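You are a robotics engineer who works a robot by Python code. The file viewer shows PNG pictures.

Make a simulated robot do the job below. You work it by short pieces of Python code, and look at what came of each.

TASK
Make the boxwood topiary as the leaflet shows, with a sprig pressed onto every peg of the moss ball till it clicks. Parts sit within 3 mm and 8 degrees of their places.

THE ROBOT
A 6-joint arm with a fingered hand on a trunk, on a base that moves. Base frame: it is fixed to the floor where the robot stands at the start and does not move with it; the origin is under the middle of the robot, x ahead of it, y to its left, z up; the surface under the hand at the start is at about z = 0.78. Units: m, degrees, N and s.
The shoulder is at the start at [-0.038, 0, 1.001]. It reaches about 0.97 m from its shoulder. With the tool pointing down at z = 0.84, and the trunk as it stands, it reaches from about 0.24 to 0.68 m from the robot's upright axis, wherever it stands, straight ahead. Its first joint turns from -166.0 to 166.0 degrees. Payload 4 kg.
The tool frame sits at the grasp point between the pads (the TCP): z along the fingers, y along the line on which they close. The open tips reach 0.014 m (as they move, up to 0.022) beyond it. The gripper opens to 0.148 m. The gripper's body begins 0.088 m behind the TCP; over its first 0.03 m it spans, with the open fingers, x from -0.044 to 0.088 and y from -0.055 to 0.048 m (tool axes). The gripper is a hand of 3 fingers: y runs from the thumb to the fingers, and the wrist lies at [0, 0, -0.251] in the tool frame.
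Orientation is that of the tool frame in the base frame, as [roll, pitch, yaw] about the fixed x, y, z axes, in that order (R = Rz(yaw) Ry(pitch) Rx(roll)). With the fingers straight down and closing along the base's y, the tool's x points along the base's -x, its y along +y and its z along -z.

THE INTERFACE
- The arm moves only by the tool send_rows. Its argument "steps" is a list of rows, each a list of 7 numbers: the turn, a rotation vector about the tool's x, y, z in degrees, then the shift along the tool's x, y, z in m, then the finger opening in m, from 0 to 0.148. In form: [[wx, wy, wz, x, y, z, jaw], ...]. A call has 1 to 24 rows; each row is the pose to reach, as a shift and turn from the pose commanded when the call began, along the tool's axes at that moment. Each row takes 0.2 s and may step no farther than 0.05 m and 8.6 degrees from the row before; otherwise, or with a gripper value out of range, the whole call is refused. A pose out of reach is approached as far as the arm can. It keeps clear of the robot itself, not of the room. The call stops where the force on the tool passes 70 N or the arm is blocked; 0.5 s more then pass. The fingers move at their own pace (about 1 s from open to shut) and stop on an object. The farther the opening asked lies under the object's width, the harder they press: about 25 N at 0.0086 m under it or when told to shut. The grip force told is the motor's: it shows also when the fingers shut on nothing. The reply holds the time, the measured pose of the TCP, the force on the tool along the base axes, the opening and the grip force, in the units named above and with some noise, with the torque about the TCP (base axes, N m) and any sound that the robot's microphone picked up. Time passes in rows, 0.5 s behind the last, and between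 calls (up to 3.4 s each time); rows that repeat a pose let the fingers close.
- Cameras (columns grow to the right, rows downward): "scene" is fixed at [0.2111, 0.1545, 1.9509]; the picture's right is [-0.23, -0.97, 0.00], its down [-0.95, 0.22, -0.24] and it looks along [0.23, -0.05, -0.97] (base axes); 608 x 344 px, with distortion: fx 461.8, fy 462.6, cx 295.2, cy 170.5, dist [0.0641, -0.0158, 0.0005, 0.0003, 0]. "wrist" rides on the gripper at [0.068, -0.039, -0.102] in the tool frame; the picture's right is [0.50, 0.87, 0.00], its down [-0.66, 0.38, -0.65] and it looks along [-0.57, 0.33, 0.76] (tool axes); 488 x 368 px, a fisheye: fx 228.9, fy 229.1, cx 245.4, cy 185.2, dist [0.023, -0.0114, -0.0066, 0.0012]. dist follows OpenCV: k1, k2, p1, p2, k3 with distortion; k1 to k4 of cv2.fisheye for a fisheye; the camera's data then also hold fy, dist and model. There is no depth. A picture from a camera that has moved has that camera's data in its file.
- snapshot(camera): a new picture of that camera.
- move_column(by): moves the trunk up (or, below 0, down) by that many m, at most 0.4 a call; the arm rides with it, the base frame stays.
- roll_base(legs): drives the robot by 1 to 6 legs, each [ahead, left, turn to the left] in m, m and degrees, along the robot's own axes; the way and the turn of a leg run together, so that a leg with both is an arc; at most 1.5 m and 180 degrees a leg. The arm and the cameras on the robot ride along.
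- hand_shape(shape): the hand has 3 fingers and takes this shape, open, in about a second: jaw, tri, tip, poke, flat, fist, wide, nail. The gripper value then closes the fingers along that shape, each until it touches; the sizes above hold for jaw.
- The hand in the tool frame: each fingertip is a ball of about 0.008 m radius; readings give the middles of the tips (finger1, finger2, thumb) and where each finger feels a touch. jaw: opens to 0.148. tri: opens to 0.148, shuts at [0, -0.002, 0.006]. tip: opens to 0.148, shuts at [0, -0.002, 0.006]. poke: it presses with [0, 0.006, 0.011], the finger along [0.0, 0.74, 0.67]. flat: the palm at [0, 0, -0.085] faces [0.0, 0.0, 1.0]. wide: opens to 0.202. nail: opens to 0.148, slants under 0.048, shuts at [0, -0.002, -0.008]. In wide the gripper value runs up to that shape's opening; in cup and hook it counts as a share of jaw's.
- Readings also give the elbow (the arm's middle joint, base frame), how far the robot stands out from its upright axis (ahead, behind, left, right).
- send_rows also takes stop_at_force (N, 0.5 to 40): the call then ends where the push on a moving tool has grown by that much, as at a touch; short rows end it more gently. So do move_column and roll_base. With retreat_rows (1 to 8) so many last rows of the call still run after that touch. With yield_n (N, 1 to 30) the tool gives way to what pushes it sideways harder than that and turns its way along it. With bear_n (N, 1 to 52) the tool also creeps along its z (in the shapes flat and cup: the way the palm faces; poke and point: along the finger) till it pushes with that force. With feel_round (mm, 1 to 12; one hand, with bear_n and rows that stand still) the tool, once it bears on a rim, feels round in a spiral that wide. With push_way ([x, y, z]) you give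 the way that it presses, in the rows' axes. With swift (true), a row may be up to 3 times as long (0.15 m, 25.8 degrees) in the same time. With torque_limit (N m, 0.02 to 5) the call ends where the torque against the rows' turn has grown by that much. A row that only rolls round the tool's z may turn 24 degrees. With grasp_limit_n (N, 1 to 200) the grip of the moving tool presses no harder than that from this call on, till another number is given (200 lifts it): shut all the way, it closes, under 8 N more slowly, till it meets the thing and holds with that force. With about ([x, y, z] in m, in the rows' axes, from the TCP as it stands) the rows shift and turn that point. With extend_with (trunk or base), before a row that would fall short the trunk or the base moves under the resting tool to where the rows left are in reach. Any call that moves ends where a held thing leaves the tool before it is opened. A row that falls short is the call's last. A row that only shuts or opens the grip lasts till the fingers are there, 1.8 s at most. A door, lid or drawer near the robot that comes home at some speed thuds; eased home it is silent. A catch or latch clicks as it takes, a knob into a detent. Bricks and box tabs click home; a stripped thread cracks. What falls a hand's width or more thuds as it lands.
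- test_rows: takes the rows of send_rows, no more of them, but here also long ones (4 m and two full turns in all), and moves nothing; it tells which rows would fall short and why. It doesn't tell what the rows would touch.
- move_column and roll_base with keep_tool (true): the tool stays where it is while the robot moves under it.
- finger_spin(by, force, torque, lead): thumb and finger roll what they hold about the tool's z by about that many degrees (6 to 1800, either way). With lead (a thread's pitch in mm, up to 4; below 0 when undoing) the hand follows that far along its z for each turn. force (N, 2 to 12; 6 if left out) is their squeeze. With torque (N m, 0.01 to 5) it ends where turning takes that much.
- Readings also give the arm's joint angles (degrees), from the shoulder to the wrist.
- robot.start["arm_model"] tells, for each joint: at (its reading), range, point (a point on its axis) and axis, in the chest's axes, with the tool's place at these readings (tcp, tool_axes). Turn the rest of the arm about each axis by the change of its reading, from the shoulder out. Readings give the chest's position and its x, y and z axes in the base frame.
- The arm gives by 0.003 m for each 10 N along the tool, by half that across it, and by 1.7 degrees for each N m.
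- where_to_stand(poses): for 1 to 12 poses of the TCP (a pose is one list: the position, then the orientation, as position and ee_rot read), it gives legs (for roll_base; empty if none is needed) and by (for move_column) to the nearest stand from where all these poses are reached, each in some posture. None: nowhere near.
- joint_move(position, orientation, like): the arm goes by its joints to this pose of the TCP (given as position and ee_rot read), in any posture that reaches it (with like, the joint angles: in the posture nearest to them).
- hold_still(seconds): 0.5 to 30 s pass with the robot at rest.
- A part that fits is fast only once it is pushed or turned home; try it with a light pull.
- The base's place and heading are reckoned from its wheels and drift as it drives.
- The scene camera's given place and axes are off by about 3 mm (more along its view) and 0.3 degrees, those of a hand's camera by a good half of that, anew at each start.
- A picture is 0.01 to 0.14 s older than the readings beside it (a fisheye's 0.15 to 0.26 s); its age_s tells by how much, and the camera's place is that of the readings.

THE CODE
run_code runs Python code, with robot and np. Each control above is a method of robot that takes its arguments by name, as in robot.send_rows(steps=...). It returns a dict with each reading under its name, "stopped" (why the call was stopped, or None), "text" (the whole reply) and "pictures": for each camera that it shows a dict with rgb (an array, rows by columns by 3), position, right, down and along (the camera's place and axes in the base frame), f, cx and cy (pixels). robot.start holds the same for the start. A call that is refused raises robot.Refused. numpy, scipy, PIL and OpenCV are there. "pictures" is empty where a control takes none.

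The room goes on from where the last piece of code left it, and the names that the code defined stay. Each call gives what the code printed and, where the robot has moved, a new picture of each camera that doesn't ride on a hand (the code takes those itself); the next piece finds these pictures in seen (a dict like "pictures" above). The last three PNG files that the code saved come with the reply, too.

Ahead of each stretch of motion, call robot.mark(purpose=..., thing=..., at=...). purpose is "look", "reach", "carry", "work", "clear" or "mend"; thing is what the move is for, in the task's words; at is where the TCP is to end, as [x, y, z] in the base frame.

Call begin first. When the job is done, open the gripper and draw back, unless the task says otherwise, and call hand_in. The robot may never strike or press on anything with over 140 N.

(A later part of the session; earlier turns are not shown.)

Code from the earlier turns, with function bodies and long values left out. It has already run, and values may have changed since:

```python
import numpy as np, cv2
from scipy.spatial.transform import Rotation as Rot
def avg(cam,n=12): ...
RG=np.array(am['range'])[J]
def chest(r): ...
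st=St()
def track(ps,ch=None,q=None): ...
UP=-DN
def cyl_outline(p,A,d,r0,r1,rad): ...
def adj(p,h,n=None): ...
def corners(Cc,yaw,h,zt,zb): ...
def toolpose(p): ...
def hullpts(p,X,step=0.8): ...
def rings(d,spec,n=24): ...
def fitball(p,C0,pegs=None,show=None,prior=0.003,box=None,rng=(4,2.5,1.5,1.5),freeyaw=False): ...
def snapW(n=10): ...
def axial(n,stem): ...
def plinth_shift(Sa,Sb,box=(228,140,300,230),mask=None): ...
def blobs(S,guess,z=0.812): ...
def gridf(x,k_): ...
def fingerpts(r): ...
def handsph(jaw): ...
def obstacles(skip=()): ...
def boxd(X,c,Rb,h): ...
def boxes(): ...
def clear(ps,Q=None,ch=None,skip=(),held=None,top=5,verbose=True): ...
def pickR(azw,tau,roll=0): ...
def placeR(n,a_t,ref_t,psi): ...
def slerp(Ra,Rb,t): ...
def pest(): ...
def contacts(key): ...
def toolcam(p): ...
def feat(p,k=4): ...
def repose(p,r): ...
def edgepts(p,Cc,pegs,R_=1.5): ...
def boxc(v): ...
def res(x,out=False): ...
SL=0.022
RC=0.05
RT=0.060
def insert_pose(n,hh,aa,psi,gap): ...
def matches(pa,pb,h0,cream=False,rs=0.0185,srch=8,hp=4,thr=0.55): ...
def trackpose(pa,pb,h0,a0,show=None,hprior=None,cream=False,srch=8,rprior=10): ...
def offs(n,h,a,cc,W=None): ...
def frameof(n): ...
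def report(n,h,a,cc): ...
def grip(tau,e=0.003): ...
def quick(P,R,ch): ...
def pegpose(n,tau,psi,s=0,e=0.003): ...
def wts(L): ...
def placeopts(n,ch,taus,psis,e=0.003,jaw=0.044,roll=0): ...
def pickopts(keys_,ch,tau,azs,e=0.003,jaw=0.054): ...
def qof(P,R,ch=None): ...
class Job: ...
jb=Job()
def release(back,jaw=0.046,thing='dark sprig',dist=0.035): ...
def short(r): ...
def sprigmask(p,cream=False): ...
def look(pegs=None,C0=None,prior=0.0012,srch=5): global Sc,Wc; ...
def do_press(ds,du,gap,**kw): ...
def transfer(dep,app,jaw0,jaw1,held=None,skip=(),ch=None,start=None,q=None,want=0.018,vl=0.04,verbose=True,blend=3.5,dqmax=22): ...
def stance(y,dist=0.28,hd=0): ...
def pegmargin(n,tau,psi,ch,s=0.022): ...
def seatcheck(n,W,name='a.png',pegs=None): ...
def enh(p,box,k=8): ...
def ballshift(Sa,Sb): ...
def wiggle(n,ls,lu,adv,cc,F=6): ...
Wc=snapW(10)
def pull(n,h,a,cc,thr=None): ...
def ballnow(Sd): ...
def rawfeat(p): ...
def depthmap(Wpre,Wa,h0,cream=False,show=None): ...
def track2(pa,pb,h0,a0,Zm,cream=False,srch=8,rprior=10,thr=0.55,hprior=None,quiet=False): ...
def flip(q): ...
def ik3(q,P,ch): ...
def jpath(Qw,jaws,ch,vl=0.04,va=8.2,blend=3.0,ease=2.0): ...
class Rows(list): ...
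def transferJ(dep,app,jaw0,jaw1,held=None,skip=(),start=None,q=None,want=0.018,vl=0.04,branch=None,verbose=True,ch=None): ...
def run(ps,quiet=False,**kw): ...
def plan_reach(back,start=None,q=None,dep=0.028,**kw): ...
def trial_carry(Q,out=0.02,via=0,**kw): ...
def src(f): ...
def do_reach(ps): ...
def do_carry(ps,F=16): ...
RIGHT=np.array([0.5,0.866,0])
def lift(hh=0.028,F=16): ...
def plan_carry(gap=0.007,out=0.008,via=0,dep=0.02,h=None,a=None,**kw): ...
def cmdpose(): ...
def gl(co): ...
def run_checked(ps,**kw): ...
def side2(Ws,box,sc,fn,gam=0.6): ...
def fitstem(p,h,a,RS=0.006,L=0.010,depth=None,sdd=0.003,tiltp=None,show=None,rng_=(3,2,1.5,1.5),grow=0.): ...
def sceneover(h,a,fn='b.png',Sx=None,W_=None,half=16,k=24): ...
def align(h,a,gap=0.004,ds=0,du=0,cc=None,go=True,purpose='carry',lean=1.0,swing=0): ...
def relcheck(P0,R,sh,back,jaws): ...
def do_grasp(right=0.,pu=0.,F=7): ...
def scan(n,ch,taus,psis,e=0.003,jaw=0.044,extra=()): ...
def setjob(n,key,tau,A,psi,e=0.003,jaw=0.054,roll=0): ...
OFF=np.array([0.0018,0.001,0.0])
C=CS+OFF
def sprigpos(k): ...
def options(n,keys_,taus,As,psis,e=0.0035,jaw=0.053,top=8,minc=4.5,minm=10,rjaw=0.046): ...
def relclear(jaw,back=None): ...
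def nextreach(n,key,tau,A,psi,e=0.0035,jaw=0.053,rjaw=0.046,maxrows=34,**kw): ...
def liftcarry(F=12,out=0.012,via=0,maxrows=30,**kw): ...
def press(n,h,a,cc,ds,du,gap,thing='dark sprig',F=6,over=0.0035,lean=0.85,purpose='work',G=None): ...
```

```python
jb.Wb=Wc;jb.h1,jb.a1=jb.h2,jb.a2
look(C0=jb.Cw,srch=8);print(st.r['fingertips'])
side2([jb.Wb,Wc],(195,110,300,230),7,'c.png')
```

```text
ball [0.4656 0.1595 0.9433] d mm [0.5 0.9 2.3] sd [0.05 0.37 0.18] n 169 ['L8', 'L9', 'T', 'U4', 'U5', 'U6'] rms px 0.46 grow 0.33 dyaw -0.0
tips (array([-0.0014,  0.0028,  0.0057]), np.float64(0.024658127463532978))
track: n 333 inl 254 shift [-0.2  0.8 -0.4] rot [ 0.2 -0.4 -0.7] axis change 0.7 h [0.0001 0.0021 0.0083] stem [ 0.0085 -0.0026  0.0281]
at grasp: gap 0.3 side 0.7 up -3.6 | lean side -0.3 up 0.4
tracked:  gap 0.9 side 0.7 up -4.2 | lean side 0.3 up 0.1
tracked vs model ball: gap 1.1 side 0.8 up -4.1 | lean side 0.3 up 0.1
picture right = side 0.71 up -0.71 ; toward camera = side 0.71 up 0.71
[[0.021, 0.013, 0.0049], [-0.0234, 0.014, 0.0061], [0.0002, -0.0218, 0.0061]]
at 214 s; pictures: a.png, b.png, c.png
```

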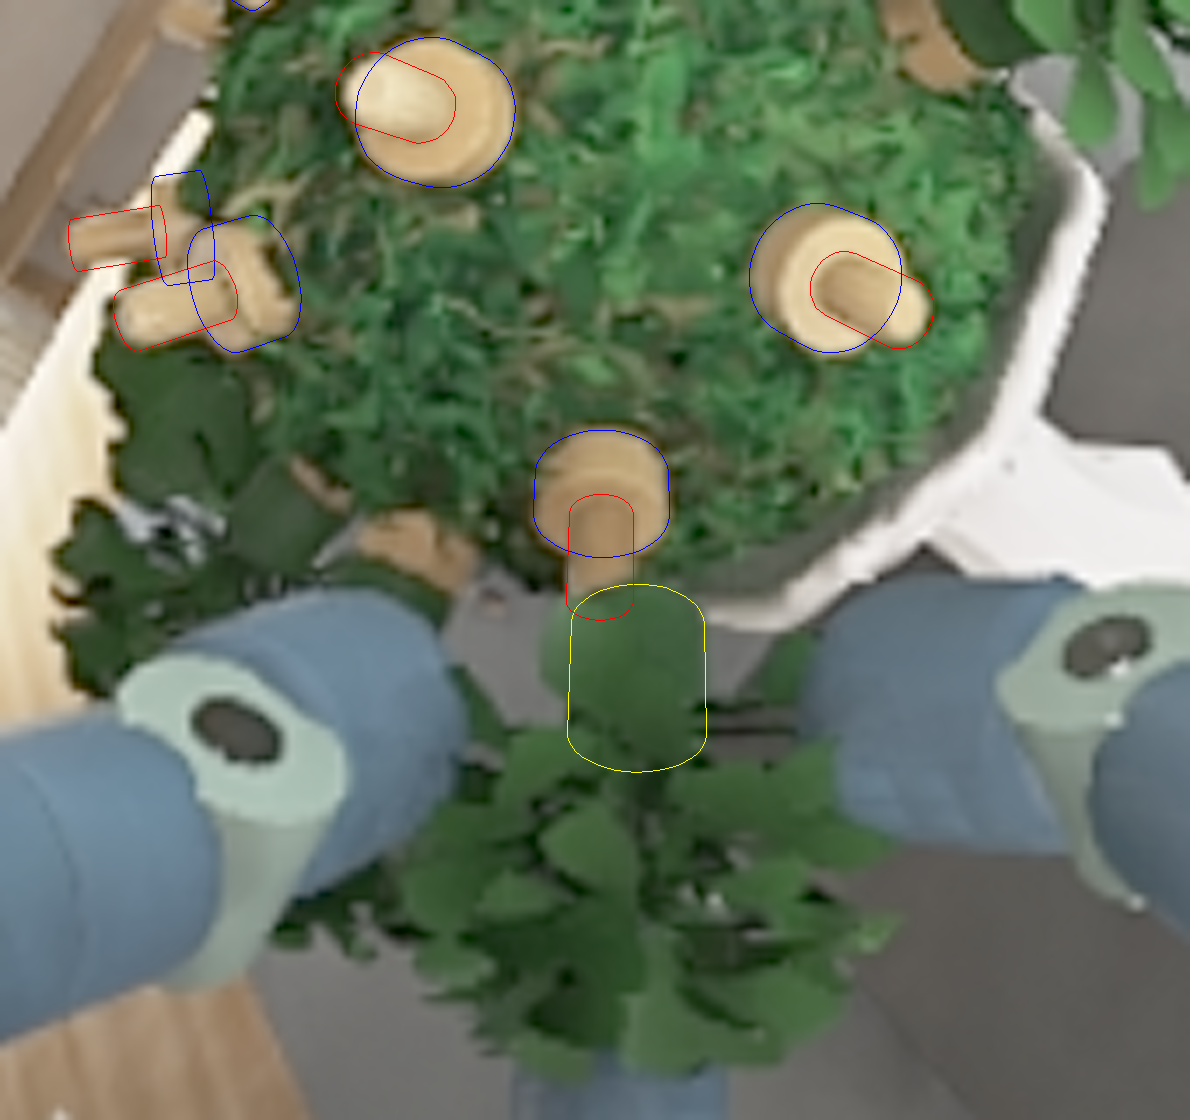

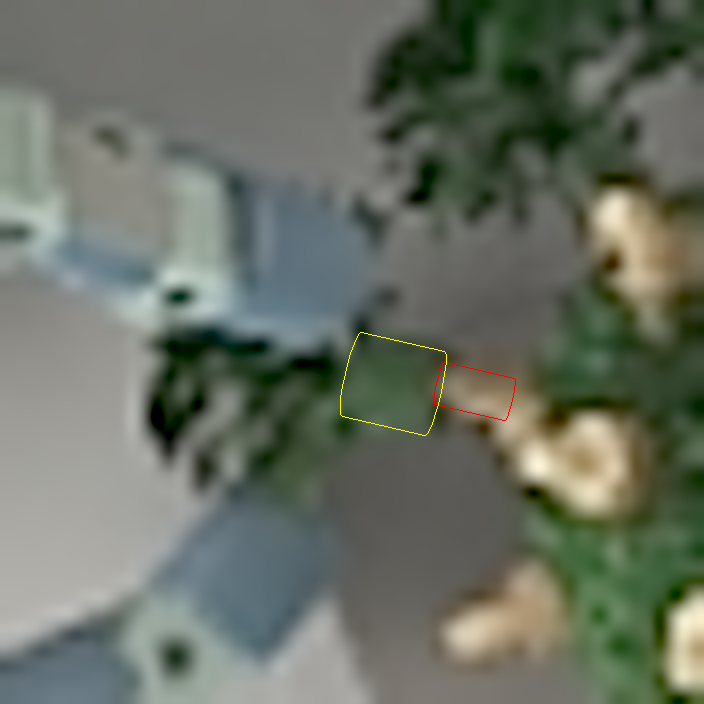

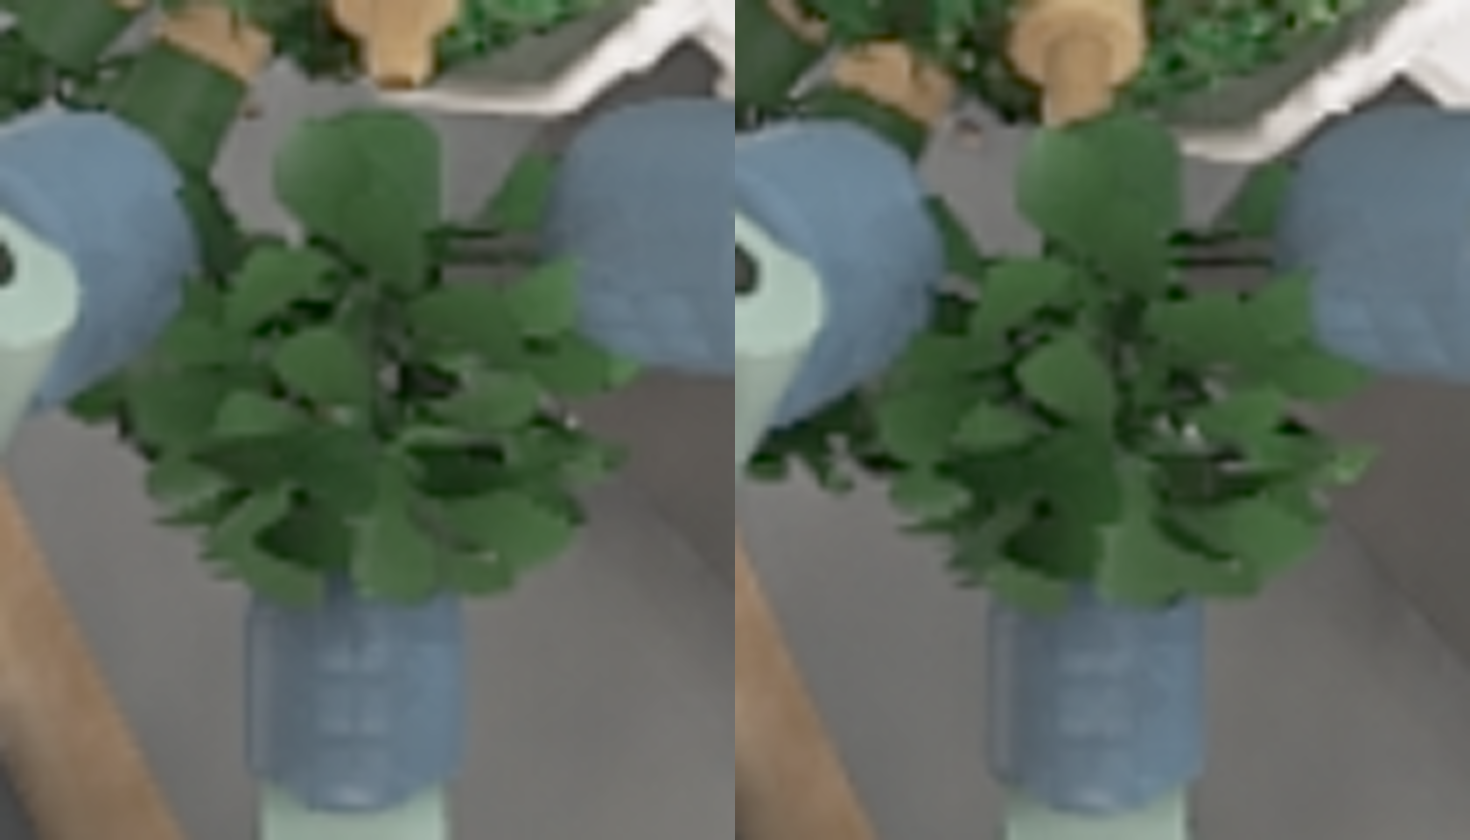

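```python
def press(n,h,a,cc,ds,du,gap,thing='dark sprig',F=6,over=0.0035,lean=0.85,purpose='work',G=None,backoff=0):
    d,side,up=frameof(n);R0_=st.R.copy();Aw=Wc['R']@a;rv=np.cross(Aw,d)*lean;stem=h-a*SL
    R=Rot.from_rotvec(rv).as_matrix()@R0_
    Pa=st.P+R0_@stem-R@stem+side*ds*1e-3+up*du*1e-3;g=gap*1e-3;L=g+RT-RC+over
    robot.mark(purpose=purpose,thing=thing,at=list(Pa-d*(g+RT-RC)))
    s0=max(0,g-0.004)-backoff;ss=[s0*0.5 if not backoff else s0,s0+0.0005,s0+0.0015];ss+=list(np.linspace(ss[-1],L,int(np.ceil((L-ss[-1])/0.002))+1)[1:])
    rows=[(Pa-d*s,R,0) for s in ss];f=0.4 if backoff else 0.7;rows[0]=((1-f)*st.P+f*Pa-d*ss[0],slerp(R0_,R,f),0)
    r=run(rows,stop_at_force=F,quiet=True,**({'grasp_limit_n':G} if G else {}))
    if r['stopped']: st.P=Pa+d*((pest()-Wc['P']+Wc['Pcmd']-Pa)@d);st.R=R
    print('press: turned %.1f'%np.degrees(np.linalg.norm(rv)),'tips',r['fingertips'],'grip',r['finger_force'],[k for k in r if k.startswith('stopped in')],len(rows));report(n,h,a,cc)
    return 'snap' in str(r.get('heard')) or 'click' in str(r.get('heard'))
do_press(-0.7,3.7,0.6,F=6.5,lean=0.5,over=0.005,backoff=0.003,purpose='mend')
```

```text
press: turned 0.2 tips [[0.021, 0.013, 0.0049], [-0.0234, 0.014, 0.0061], [-0.0008, -0.0219, 0.0054]] grip 16.2 ['stopped in row 12'] 12
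  seat gap 0.7 side 0.1 up 0.3 | F out 2.4 side 0.5 up -0.8 | heard snap | stopped True
pull: moved 0.4 mm []
  seat gap 1.1 side -0.1 up 0.2 | F out -0.8 side -1.2 up 0.9 | heard None | stopped False
HOME ['L3', 'L4', 'L2', 'L1', 'L0', 'L6', 'L5', 'L7', 'L8']
plinth corners px [(-3.3, -3.27, 0.902), (0.42, -0.78, 0.946), (0.21, -6.14, 0.36), (-0.18, -0.57, 0.979)]
at 219 s; pictures: scene, a.png, b.png
```

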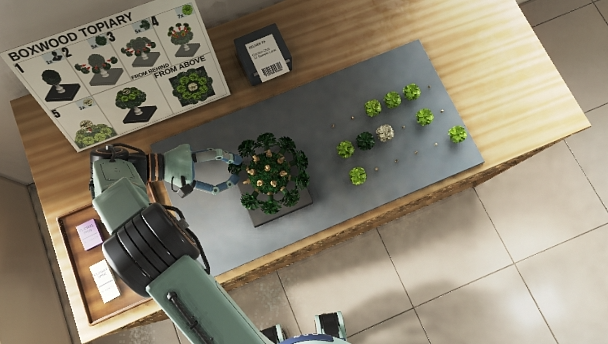

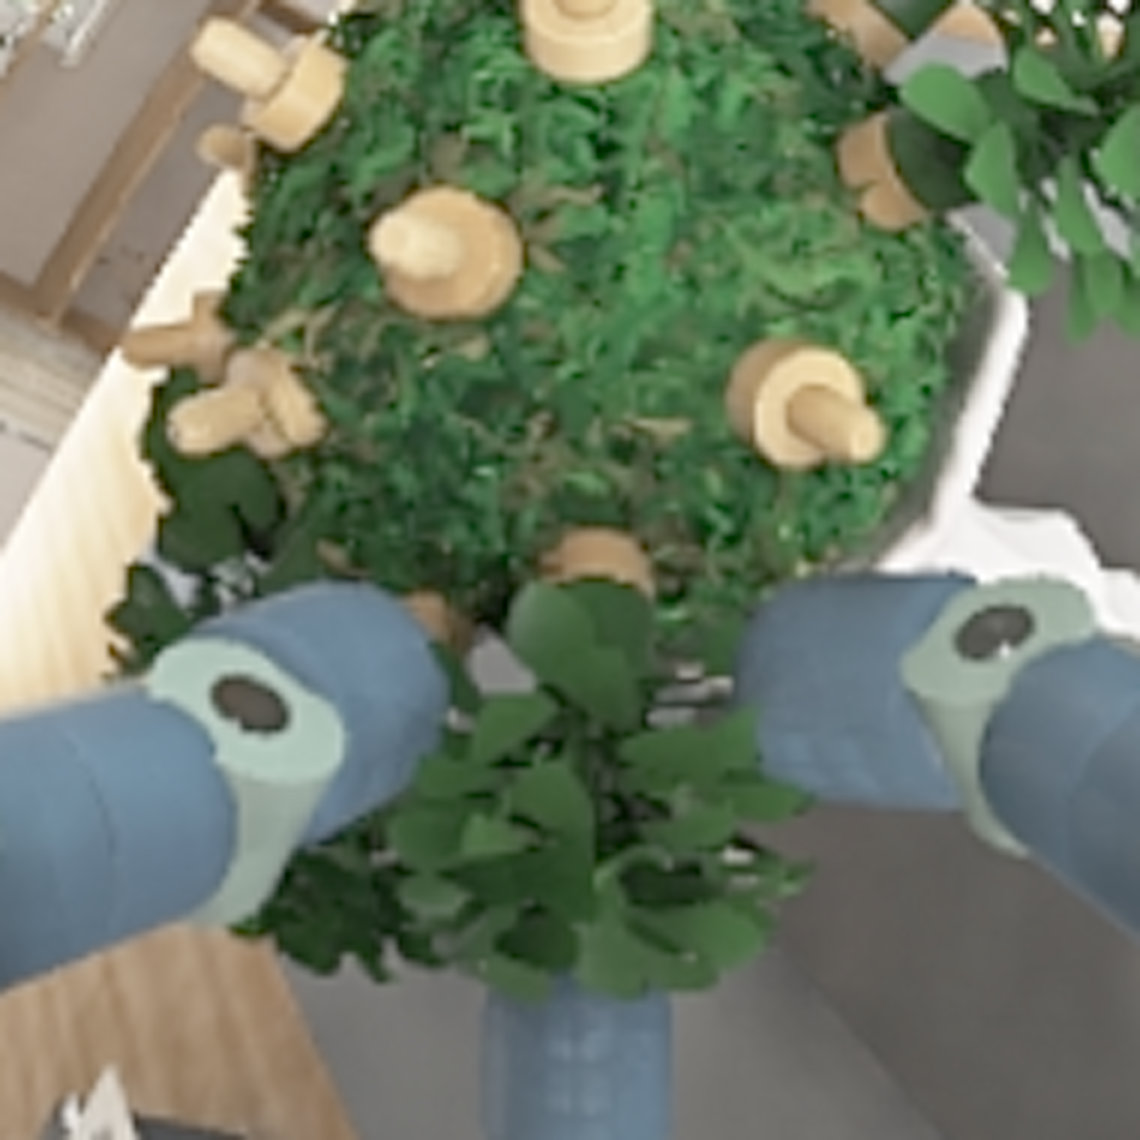

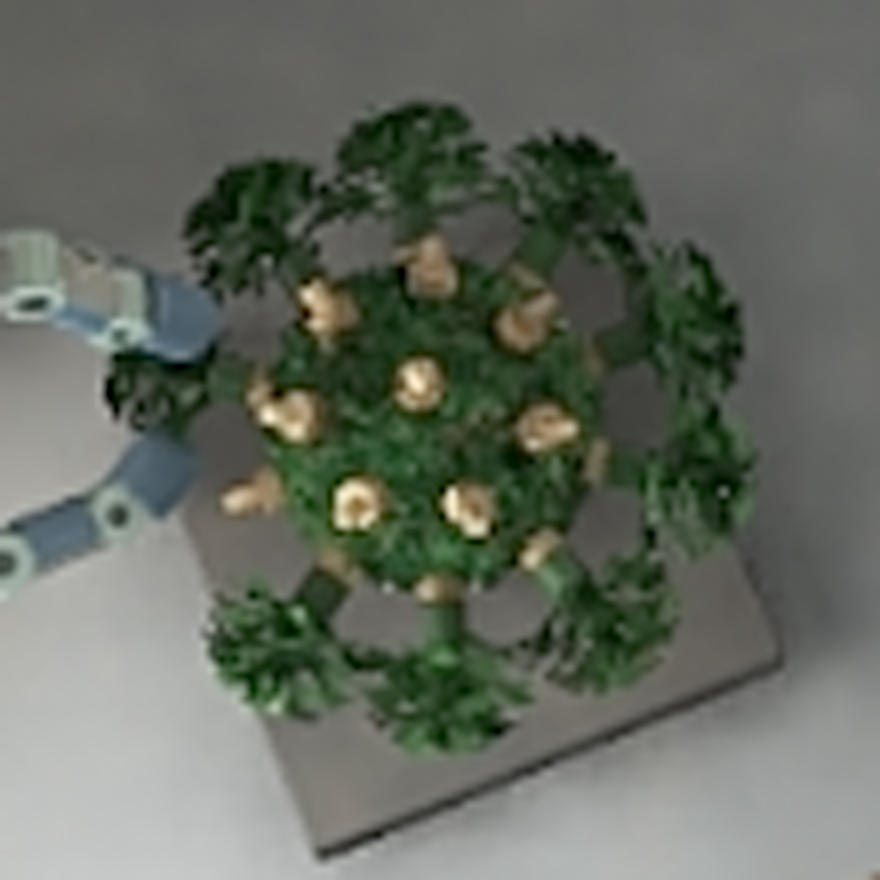

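```python
def plan_carry(gap=0.006,out=0.012,via=0,dep=0.02,h=None,a=None,**kw):
    h=jb.h1 if h is None else h;a=jb.a1 if a is None else a
    d=frameof(jb.n)[0];R=placeR(jb.n,a,jb.ref,jb.psi);P=C+d*(RT+gap+SL)-R@h
    ps,Q=transferJ([(st.P+UP*dep,st.R)],[(P+d*(out+0.012)+via,R),(P+d*0.012,R)],0.,0.,held=(h,a),skip=[jb.n],vl=0.035,**kw)
    tail=[(P+d*0.005,R,0.),(P,R,0.)];Qt=track(tail,None,Q[-1])[0];cuts=list(ps.cuts);ps=Rows(list(ps)+tail);cuts[-1]+=2
    if cuts[-1]-(cuts[-2] if len(cuts)>1 else 0)>24: cuts.insert(len(cuts)-1,cuts[-1]-3)
    ps.cuts=cuts
    return ps,np.vstack([Q,Qt])
CS=ballnow(avg('scene',12));print(CS);C=CS+OFF
options('L9',[(1,1)],(24,27,30,33),(70,80,90,100,110,120,175,190),(-100,-95,-90,-85,-80,-75,75,80,85,90,95),minc=4)
placeopts('L9',chest(st.r),(24,27,30,33),(-100,-95,-90,-85,-80,-75),jaw=0.046)
```

```text
[0.4636 0.1579 0.9432]
start [-32.  64.  66. -50. 102. -45.]
28.3 key (1, 1) tau 30 A 110 psi -100 clear 6/6 margin 11/19 [ 17.  52.  99. -78.  23.  66.] [-42.  63. 113. -88.  96.  39.]
29.4 key (1, 1) tau 30 A 100 psi -100 clear 6/6 margin 16/19 [ 16.  54.  95. -65.  28.  63.] [-42.  63. 113. -88.  96.  39.]
29.7 key (1, 1) tau 27 A 100 psi -100 clear 5/6 margin 15/19 [ 17.  53.  94. -58.  27.  55.] [-42.  63. 111. -85.  96.  37.]
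29.9 key (1, 1) tau 33 A 100 psi -100 clear 5/5 margin 18/18 [ 15.  54.  96. -71.  30.  70.] [-42.  63. 115. -91.  97.  41.]
30.8 key (1, 1) tau 30 A 90 psi -95 clear 7/8 margin 23/21 [ 15.  55.  90. -55.  35.  62.] [-42.  61. 114. -88.  94.  34.]
30.8 key (1, 1) tau 33 A 90 psi -95 clear 7/8 margin 24/21 [ 14.  56.  90. -60.  36.  68.] [-42.  61. 116. -91.  94.  36.]
30.9 key (1, 1) tau 27 A 90 psi -100 clear 5/6 margin 21/19 [ 16.  55.  89. -49.  33.  57.] [-42.  63. 111. -85.  96.  37.]
L9 tau 24    18/5    20/5    22/5    24/5    26/5    28/4
L9 tau 27    18/6    21/6    23/6    25/6    27/7    29/4
L9 tau 30    18/6    20/8    23/8    25/8    27/6    27/3
L9 tau 33    18/6    20/8    23/9    26/9    25/6    24/3
at 219 s; pictures: none, as the robot has not moved
```

```python
nextreach('L9',(1,1),30,96,-88)
```

```text
release [[('sL8', 2.3), ('L9', 10.0)], [('sL8', 2.9), ('L9', 12.7)], [('sL8', 6.9), ('L9', 21.7)], [('sL8', 20.2), ('L9', 40.0)]]
q pick [ 15.  54.  93. -61.  31.  63.] q place [-40.  59. 118. -90.  90.  29.] clear mm: [('(1, 2)', 6.6, 'row0/s12'), ('(0, 0)', 7.7, 'row0/s30'), ('mat', 8.0, 'row0/s0')]
bow (0.19, 0.08, 1, 1) mid clearance -3 rows [21] margins [133.  55.  49. 106.  15. 111.] end [ 14.  51.  95. -58.  32.  61.]
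clear mm: [('sL5', -3.1, 'row17/s41'), ('sL4', -2.4, 'row17/s41'), ('(1, 0)', 13.3, 'row20/s24'), ('U2', 18.3, 'row16/s41')]
Traceback (most recent call last):
  File "code129", line 1, in <module>
    nextreach('L9',(1,1),30,96,-88)
    ~~~~~~~~~^^^^^^^^^^^^^^^^^^^^^^
  File "code122", line 12, in nextreach
    assert len(ps)<=maxrows and cl>0.012 and Q[:,4].min()>9,(len(ps),cl,Q[:,4].min())
           ^^^^^^^^^^^^^^^^^^^^^^^^^^^^^^^^^^^^^^^^^^^^^^^^
AssertionError: (21, np.float64(-0.0031057810446160176), np.float64(32.09279637948291))
at 219 s; pictures: none, as the robot has not moved
```

```python
jb.thing='dark sprig'
def plan_reach(back,start=None,q=None,dep=0.028,pre=0.028,**kw):
    z=jb.Rg[:,2];s=start or (st.P,st.R,st.jaw);Pp=jb.Pg-z*pre;aw=(Pp-C)*[1,1,0];aw/=np.linalg.norm(aw);best=None
    for off in (-z*0.027+UP*0.012,-z*0.01+UP*0.03,UP*0.04,UP*0.04+aw*0.012):
        c=clear([(Pp+off*t+UP*u,jb.Rg,jb.jaw) for t,u in ((0.5,0),(1,0),(1,0.02),(1,0.04),(1,0.06))],skip=[jb.key],verbose=False)[0][1][0]
        if best is None or c>best[0]+0.002: best=(c,off)
        if c>0.02: break
    return transferJ([(s[0]+back*dep,s[1])],[(Pp+best[1],jb.Rg),(Pp,jb.Rg)],s[2],jb.jaw,start=s,q=q,**kw)
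back=-st.R[:,2];S_rel=(st.P+back*0.035,st.R,0.046);q_rel=track([S_rel])[0][-1];keep=dict(jb.__dict__)
for A,tau in ((96,30),(85,30),(96,27)):
    setjob('L9',(1,1),tau,A,-88,e=0.0035,jaw=0.053)
    try:
        ps,Q=plan_reach(back,start=S_rel,q=q_rel,dep=0.015,branch=1,pre=0.024)
        ps2,Q2=trial_carry(Q,out=0.024,via=UP*0.015,branch=1)
    except Exception as e: print(repr(e))
```

```text
q pick [ 15.  54.  93. -61.  31.  63.] q place [-40.  59. 118. -90.  90.  29.] clear mm: [('(1, 2)', 6.6, 'row0/s12'), ('(0, 0)', 7.7, 'row0/s30'), ('mat', 8.0, 'row0/s0')]
bow (0.19, 0.11, 1, 1) mid clearance 18 rows [22] margins [133.  55.  52. 105.  15. 110.] end [ 14.  51.  95. -59.  32.  62.]
clear mm: [('(1, 0)', 13.2, 'row21/s24'), ('(1, 1)', 16.1, 'row21/s0'), ('(0, 0)', 17.0, 'row21/s28'), ('sL4', 18.3, 'row18/s41')]
bow (0.19, 0.11, 1, 1.5) mid clearance 11 rows [24] margins [121.  59.  31.  76.  25. 114.] end [-42.  59. 116. -88.  90.  28.]
clear mm: [('sL5', 11.0, 'row3/s41'), ('sL4', 12.4, 'row2/s41'), ('sL8', 12.9, 'row23/s43'), ('sL0', 12.9, 'row23/s43')]
q pick [ 15.  56.  87. -51.  38.  63.] q place [-40.  59. 118. -90.  90.  29.] clear mm: [('(1, 0)', 5.4, 'row1/s26'), ('(1, 2)', 8.0, 'row0/s12'), ('mat', 8.0, 'row0/s0')]
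bow (0.15, 0.11, 1, 1) mid clearance 21 rows [21] margins [133.  55.  58. 114.  15. 110.] end [ 13.  54.  89. -49.  39.  62.]
clear mm: [('(1, 0)', 5.9, 'row20/s25'), ('(1, 1)', 16.1, 'row20/s0'), ('sL5', 20.6, 'row16/s41'), ('sL8', 21.8, 'row2/s0')]
bow (0.19, 0.11, 1, 1.5) mid clearance 18 rows [24] margins [121.  59.  31.  76.  25. 112.] end [-42.  59. 116. -88.  90.  28.]
clear mm: [('sL8', 12.9, 'row23/s43'), ('sL0', 12.9, 'row23/s43'), ('ball', 17.0, 'row23/s44'), ('sL5', 17.7, 'row3/s41')]
q pick [ 16.  54.  92. -54.  29.  56.] q place [-40.  59. 115. -88.  90.  27.] clear mm: [('(1, 2)', 4.9, 'row0/s12'), ('mat', 8.8, 'row0/s0'), ('(0, 0)', 9.2, 'row0/s30')]
bow (0.15, 0.08, 1, 1) mid clearance 19 rows [20] margins [133.  55.  53. 112.  15. 117.] end [ 15.  51.  94. -52.  31.  55.]
clear mm: [('(1, 0)', 14.3, 'row19/s24'), ('(1, 1)', 16.1, 'row19/s12'), ('(0, 0)', 18.7, 'row19/s28'), ('sL4', 18.7, 'row16/s41')]
bow (0.19, 0.11, 1, 1.5) mid clearance 17 rows [24] margins [121.  59.  33.  78.  24. 121.] end [-42.  59. 114. -86.  91.  26.]
clear mm: [('sL8', 12.9, 'row23/s43'), ('sL0', 12.9, 'row23/s43'), ('sL4', 16.7, 'row2/s41'), ('ball', 17.0, 'row23/s44')]
at 219 s; pictures: none, as the robot has not moved
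```

```python
jb.__dict__.update(keep);jb.n='L8'
def plan_carry(gap=0.006,out=0.012,via=0,dep=0.02,h=None,a=None,**kw):
    h=jb.h1 if h is None else h;a=jb.a1 if a is None else a;dep=UP*dep if np.isscalar(dep) else dep
    d=frameof(jb.n)[0];R=placeR(jb.n,a,jb.ref,jb.psi);P=C+d*(RT+gap+SL)-R@h
    ps,Q=transferJ([(st.P+dep,st.R)],[(P+d*(out+0.012)+via,R),(P+d*0.012,R)],0.,0.,held=(h,a),skip=[jb.n],vl=kw.pop('vl',0.037),**kw)
    tail=[(P+d*0.005,R,0.),(P,R,0.)];Qt=track(tail,None,Q[-1])[0];cuts=list(ps.cuts);ps=Rows(list(ps)+tail);cuts[-1]+=2
    if cuts[-1]-(cuts[-2] if len(cuts)>1 else 0)>24: cuts.insert(len(cuts)-1,cuts[-1]-3)
    ps.cuts=cuts
    return ps,np.vstack([Q,Qt])
nextreach('L9',(1,1),28,92,-87,jaw=0.052,pre=0.024)
```

```text
release [[('sL8', 2.3), ('L9', 10.0)], [('sL8', 2.9), ('L9', 12.7)], [('sL8', 6.9), ('L9', 21.7)], [('sL8', 20.2), ('L9', 40.0)]]
q pick [ 16.  55.  91. -53.  32.  58.] q place [-40.  58. 116. -88.  90.  27.] clear mm: [('(1, 2)', 6.0, 'row0/s12'), ('mat', 8.7, 'row0/s0'), ('(0, 0)', 10.9, 'row0/s30')]
bow (0.19, 0.05, 1, 1) mid clearance 13 rows [21] margins [133.  55.  52. 113.  15. 115.] end [ 15.  52.  93. -51.  34.  57.]
clear mm: [('(1, 0)', 11.2, 'row20/s24'), ('sL4', 13.3, 'row17/s41'), ('sL5', 14.0, 'row17/s41'), ('(1, 1)', 15.7, 'row20/s0')]
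released None None [0.4, 0.1, 0.4] None
  q [ 15.  52.  92. -51.  34.  58.] err [-0.3 -0.9 -2.4] 0.2 None None
t 225.4 stopped None heard None F [1.0, 0.4, -0.5] err [-0.3 -0.9 -2.4] q [ 14.8  52.1  92.3 -51.3  33.6  57.5] w 0.0512
[[-0.2395 -1.0248 -2.2815]
 [ 0.2728 -0.9715 -0.4069]
 [-0.3926 -0.8742 -2.5166]]
at 225 s; pictures: scene, c.png, b.png
```

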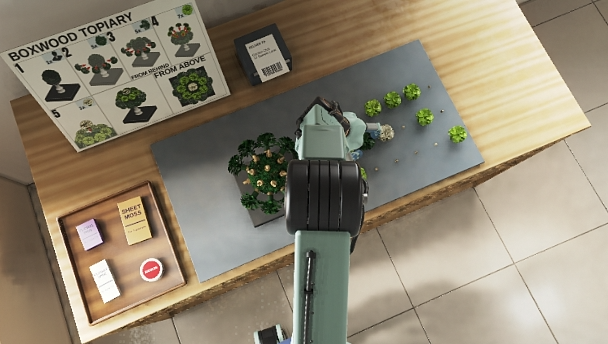

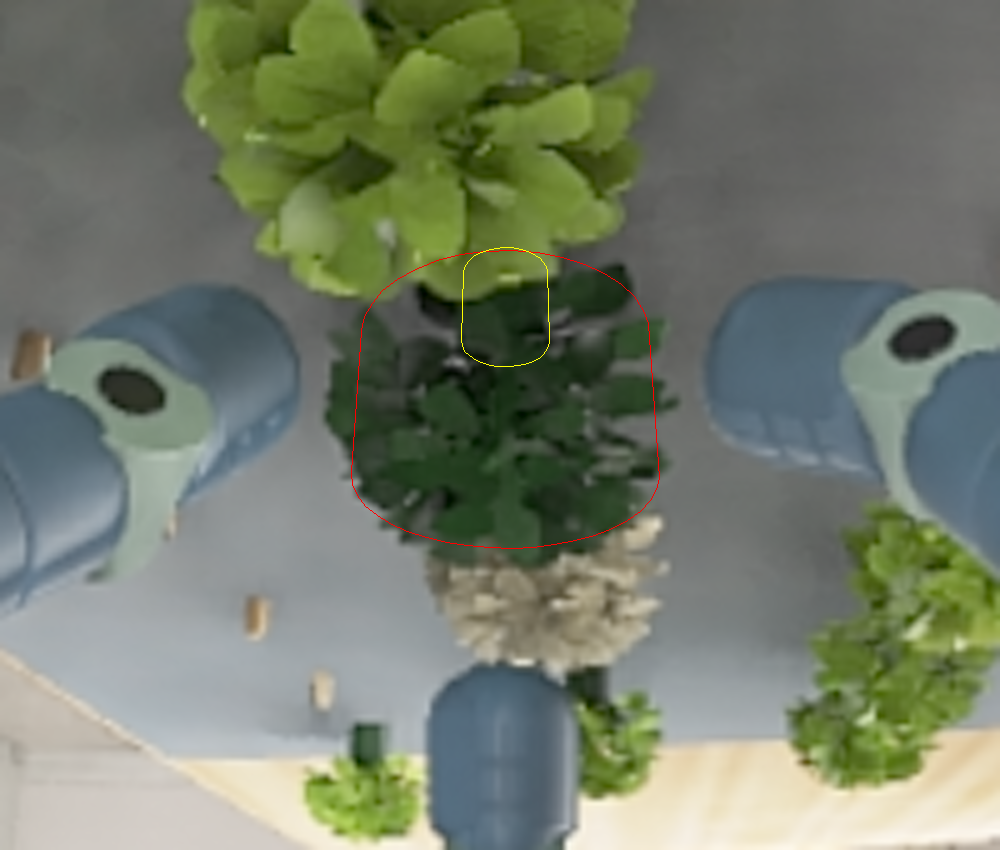

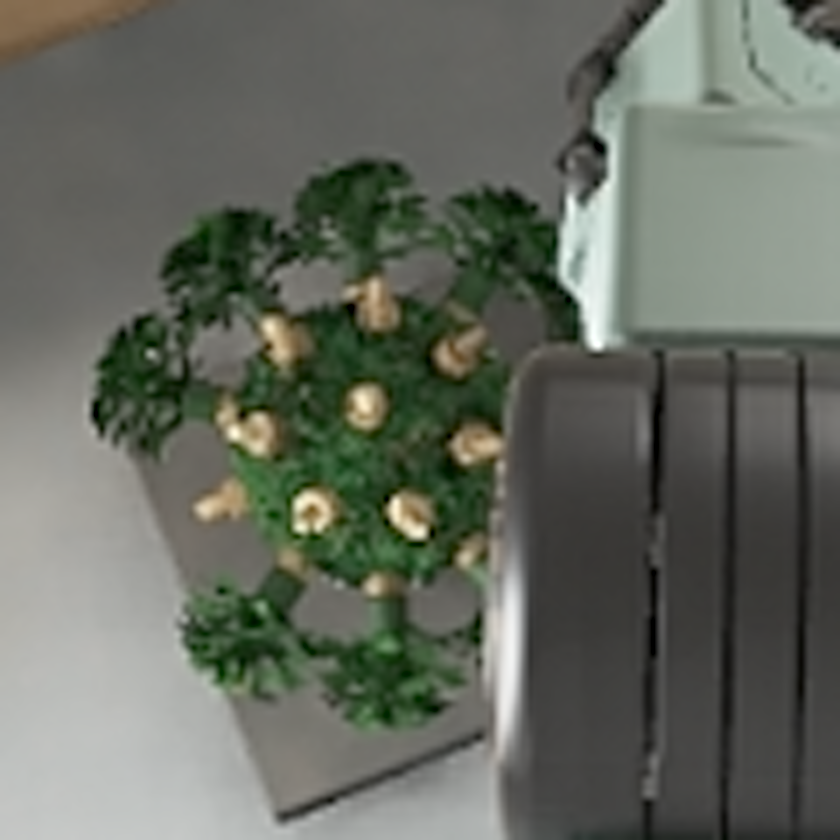

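```python
do_grasp(right=-0.3,pu=-0.4)
```

```text
t 226.5 stopped None heard None F [-0.3, 1.0, 0.2] err [ 0.2 -0.5 -0.3] q [ 15.8  54.6  90.6 -52.6  32.6  58.1] w 0.0512
off target [0.3 0.3 1.3] None
t 227.9 stopped None heard None F [-0.6, 0.1, 0.5] err [-0.3 -0.4 -0.4] q [ 15.8  54.6  90.7 -52.7  32.6  58.2] w 0.0345
tips [[0.021, 0.0118, 0.0057], [-0.0218, 0.0124, 0.0058], [0.0001, -0.0255, 0.0065]] circ (array([-0.0006, -0.0006,  0.006 ]), np.float64(0.02489719049322675)) h0 [ 0.     -0.0002  0.0105] grip 7.0
track: n 349 inl 218 shift [-1.1  0.2 -0.7] rot [-1.8 -0.  -0.3] axis change 1.5 h [-0.001   0.      0.0098] stem [ 0.0079 -0.0046  0.0294]
at 228 s; pictures: scene, b.png, a.png
```

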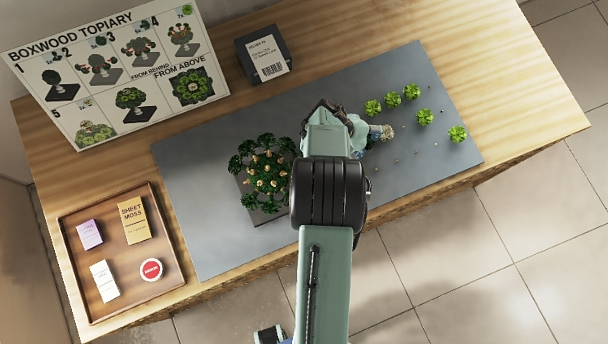

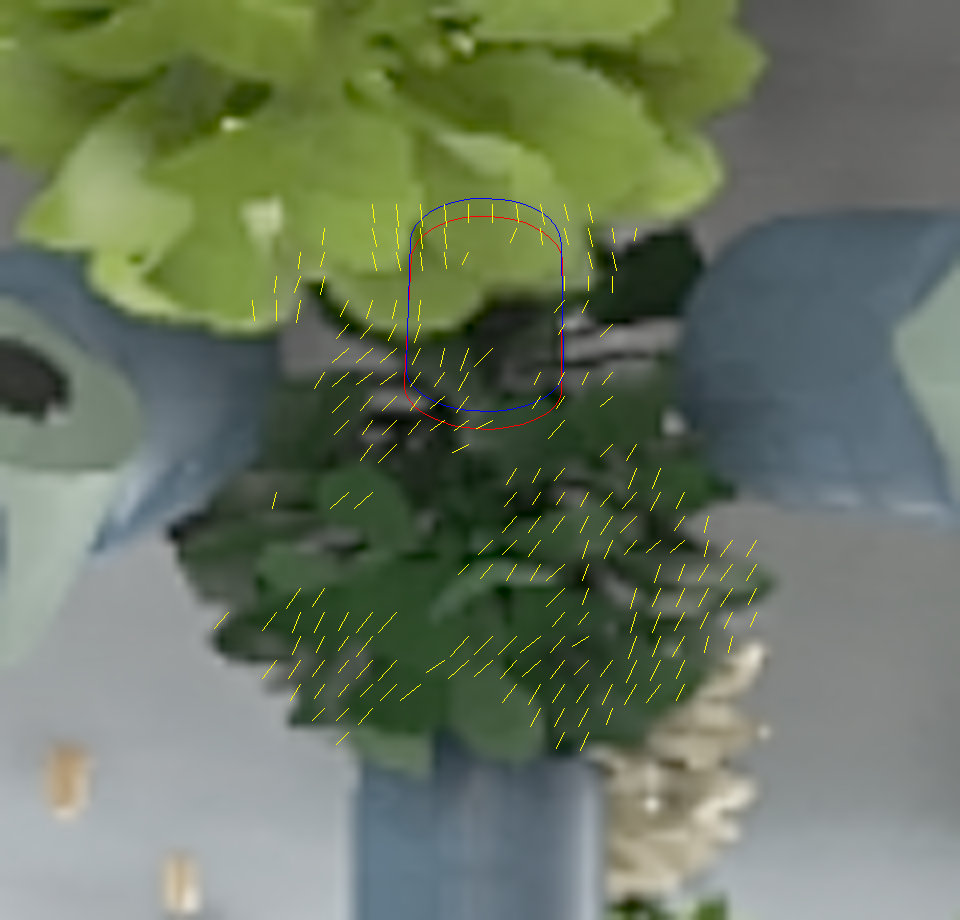

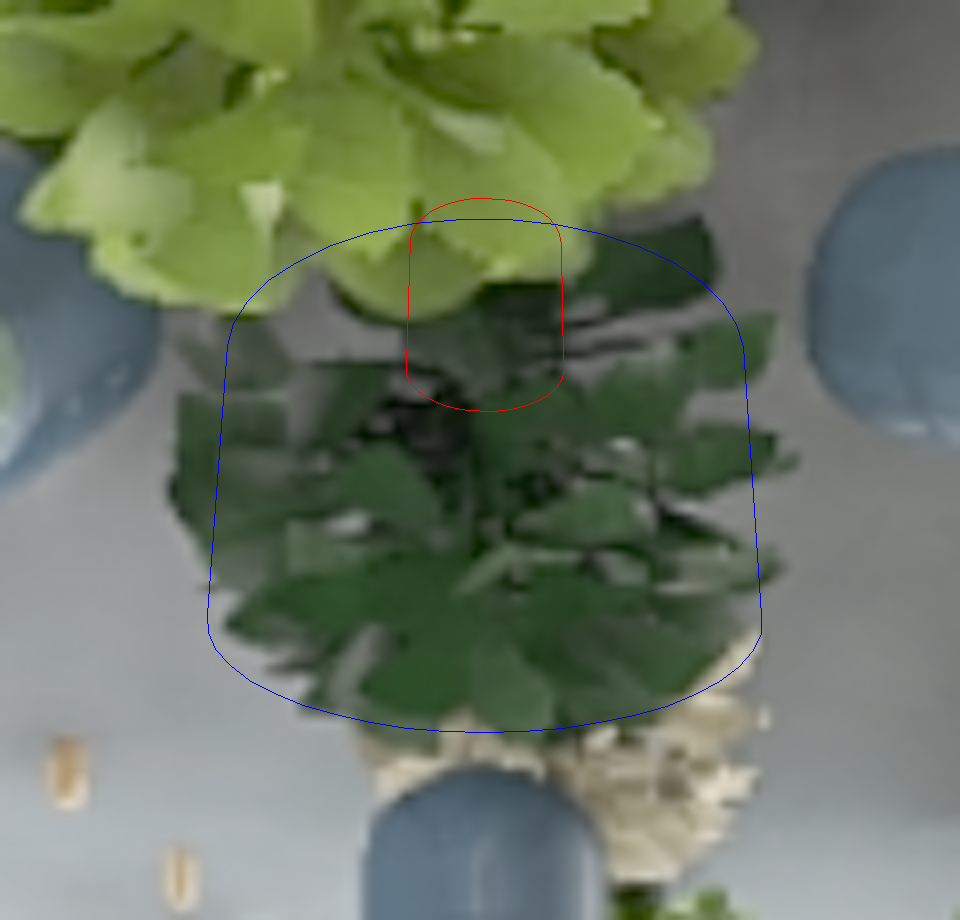

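```python
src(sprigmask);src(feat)
_sprigmask0=sprigmask;EXL=[False]
def sprigmask(p,cream=False):
    m=_sprigmask0(p,cream)
    if EXL[0]:
        im=np.asarray(p['rgb'],np.float32);l=((im[...,1]>55)&(im[...,0]>0.6*im[...,1])&(im[...,2]<0.55*im[...,1])).astype(np.uint8)
        l=cv2.dilate(cv2.morphologyEx(l,cv2.MORPH_OPEN,np.ones((3,3))),np.ones((11,11)));m=m*(1-l)
    return m
EXL[0]=True
jb.h1,jb.a1=trackpose(jb.Wa,jb.Wb,jb.h0,jb.a0,'a.png')
lift(F=16)
```

```text
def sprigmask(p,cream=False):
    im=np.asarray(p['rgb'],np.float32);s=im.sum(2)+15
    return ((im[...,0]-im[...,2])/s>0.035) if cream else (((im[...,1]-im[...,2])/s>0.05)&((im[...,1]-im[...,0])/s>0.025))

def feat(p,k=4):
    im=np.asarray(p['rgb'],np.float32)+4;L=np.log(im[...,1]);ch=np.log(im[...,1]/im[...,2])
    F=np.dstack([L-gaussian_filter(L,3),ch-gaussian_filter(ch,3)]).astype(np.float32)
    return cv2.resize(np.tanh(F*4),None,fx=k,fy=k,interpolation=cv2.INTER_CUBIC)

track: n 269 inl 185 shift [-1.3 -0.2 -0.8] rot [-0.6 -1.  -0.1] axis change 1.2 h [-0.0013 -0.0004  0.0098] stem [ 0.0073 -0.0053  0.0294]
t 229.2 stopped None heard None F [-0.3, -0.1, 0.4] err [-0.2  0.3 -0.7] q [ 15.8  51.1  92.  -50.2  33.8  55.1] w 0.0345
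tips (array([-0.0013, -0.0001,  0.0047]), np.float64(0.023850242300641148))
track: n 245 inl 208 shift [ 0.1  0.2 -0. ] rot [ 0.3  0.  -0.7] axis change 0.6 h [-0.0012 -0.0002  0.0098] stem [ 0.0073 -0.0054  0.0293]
at 229 s; pictures: scene, a.png, b.png
```

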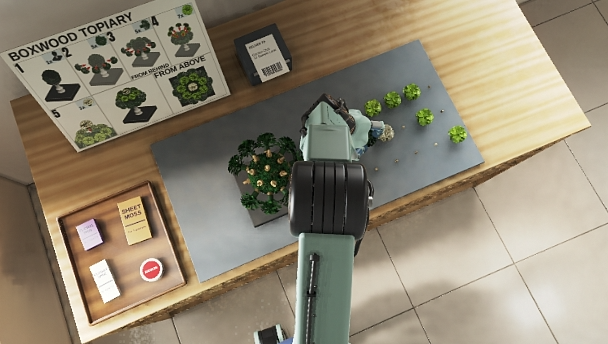

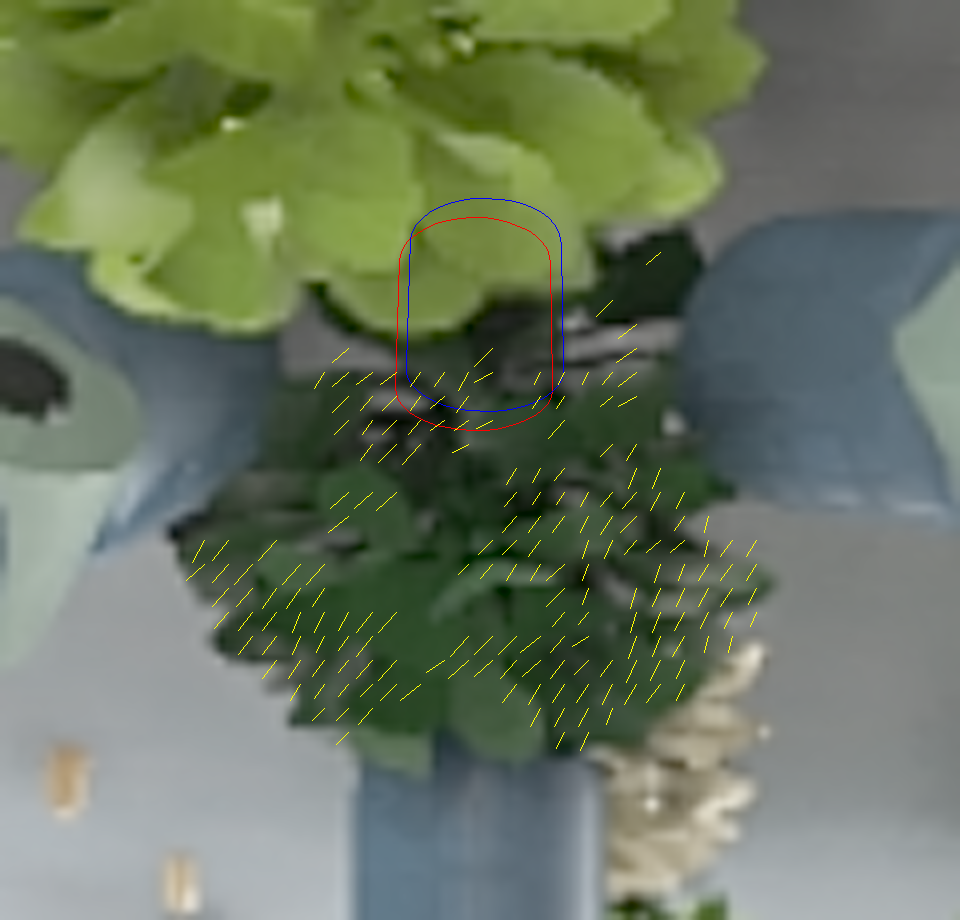

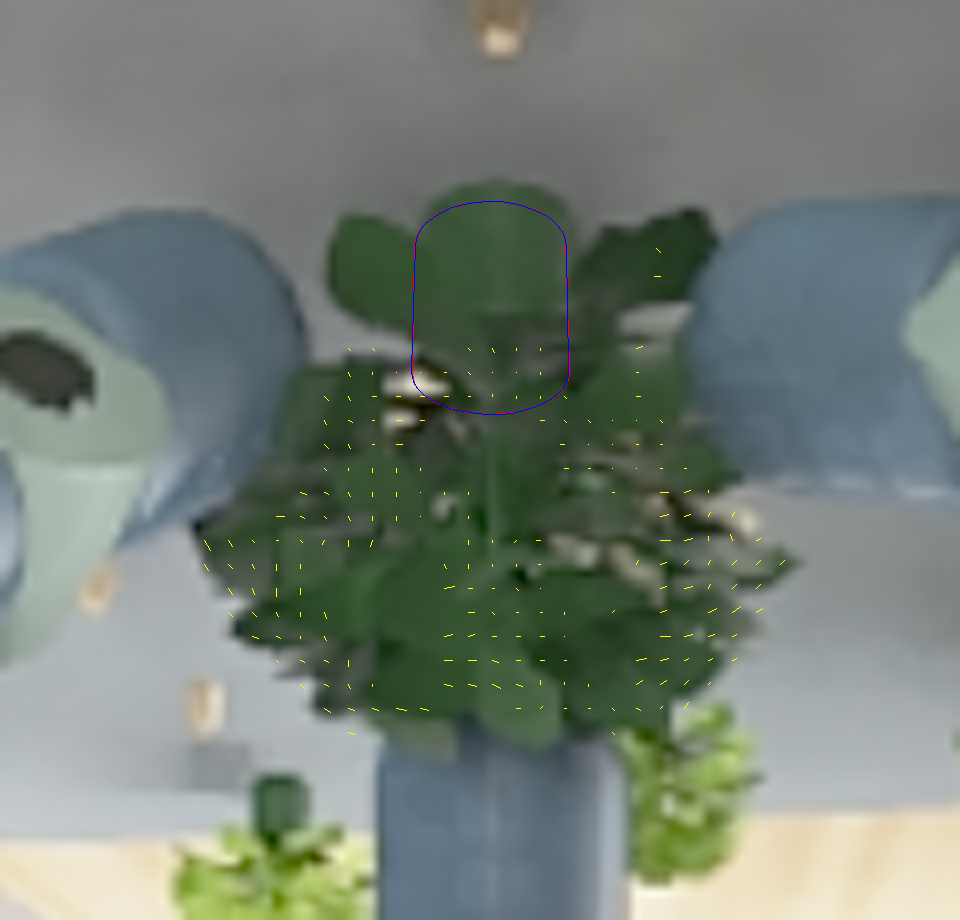

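```python
EXL[0]=False;print('grip',st.r['finger_force'])
jb.Wb=jb.Wl;jb.a1=jb.al;jb.h1=jb.hl-jb.al*0.0018+RIGHT*0.0003
def carry(F=16,out=0.012,via=0,maxrows=30,**kw):
    ps,Q=plan_carry(out=out,via=via,branch=1,**kw)
    far=[i for i,p in enumerate(ps) if np.linalg.norm(p[0]-st.P)>0.02 and np.linalg.norm(p[0]-ps[-1][0])>0.02]
    cl=clear([ps[i] for i in far],Q[far],held=(jb.h1,jb.a1),verbose=False)[0][1][0];print('cuts',ps.cuts)
    assert len(ps)<=maxrows and cl>0.011 and Q[:,4].min()>9 and np.minimum(Q-RG[:,0],RG[:,1]-Q).min()>3,(len(ps),cl,Q[:,4].min())
    do_carry(ps,F=F);look();print('grip',st.r['finger_force'])
carry(via=UP*0.02,out=0.012,dep=np.array([0,-0.012,0.04]),vl=0.043)
```

```text
grip 15.9
bow (0.19, 0, 1, 1) mid clearance 22 rows [20] margins [121.  59.  29.  80.  25. 118.] end [-43.  59. 113. -84.  90.  24.]
clear mm: [('sL8', 20.0, 'row19/s43'), ('sL0', 20.0, 'row19/s43'), ('U5', 21.5, 'row16/s44'), ('sL4', 24.4, 'row2/s41')]
cuts [22]
  q [-42.  59. 114. -85.  90.  25.] err [-0.1 -0.2 -0.2] 0.3 None None
t 233.9 stopped None heard None F [0.9, -0.8, 0.7] err [-0.1 -0.2 -0.2] q [-41.7  58.6 114.1 -85.3  90.   24.8] w 0.0345
ball [0.4616 0.1601 0.9422] d mm [-3.8  1.2 -1. ] sd [0.52 0.45 0.18] n 31 ['L9', 'U0', 'U5', 'U6'] rms px 0.4 grow 0.01 dyaw 0.0
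tips (array([-0.0009, -0.0004,  0.0047]), np.float64(0.02348354561512524))
track: n 128 inl 79 shift [ 0.3 -0.2  0.2] rot [0.5 0.1 0. ] axis change 0.5 h [-0.0001 -0.0005  0.0116] stem [ 0.0085 -0.0059  0.0311]
at grasp: gap 4.3 side -3.3 up 0.9 | lean side 0.0 up -0.2
tracked:  gap 3.9 side -3.0 up 1.0 | lean side -0.3 up -0.5
tracked vs model ball: gap 5.7 side 0.6 up -0.0 | lean side -0.3 up -0.5
picture right = side 0.06 up -1.00 ; toward camera = side 1.00 up 0.05
grip 16.4
at 234 s; pictures: scene, a.png, b.png
```

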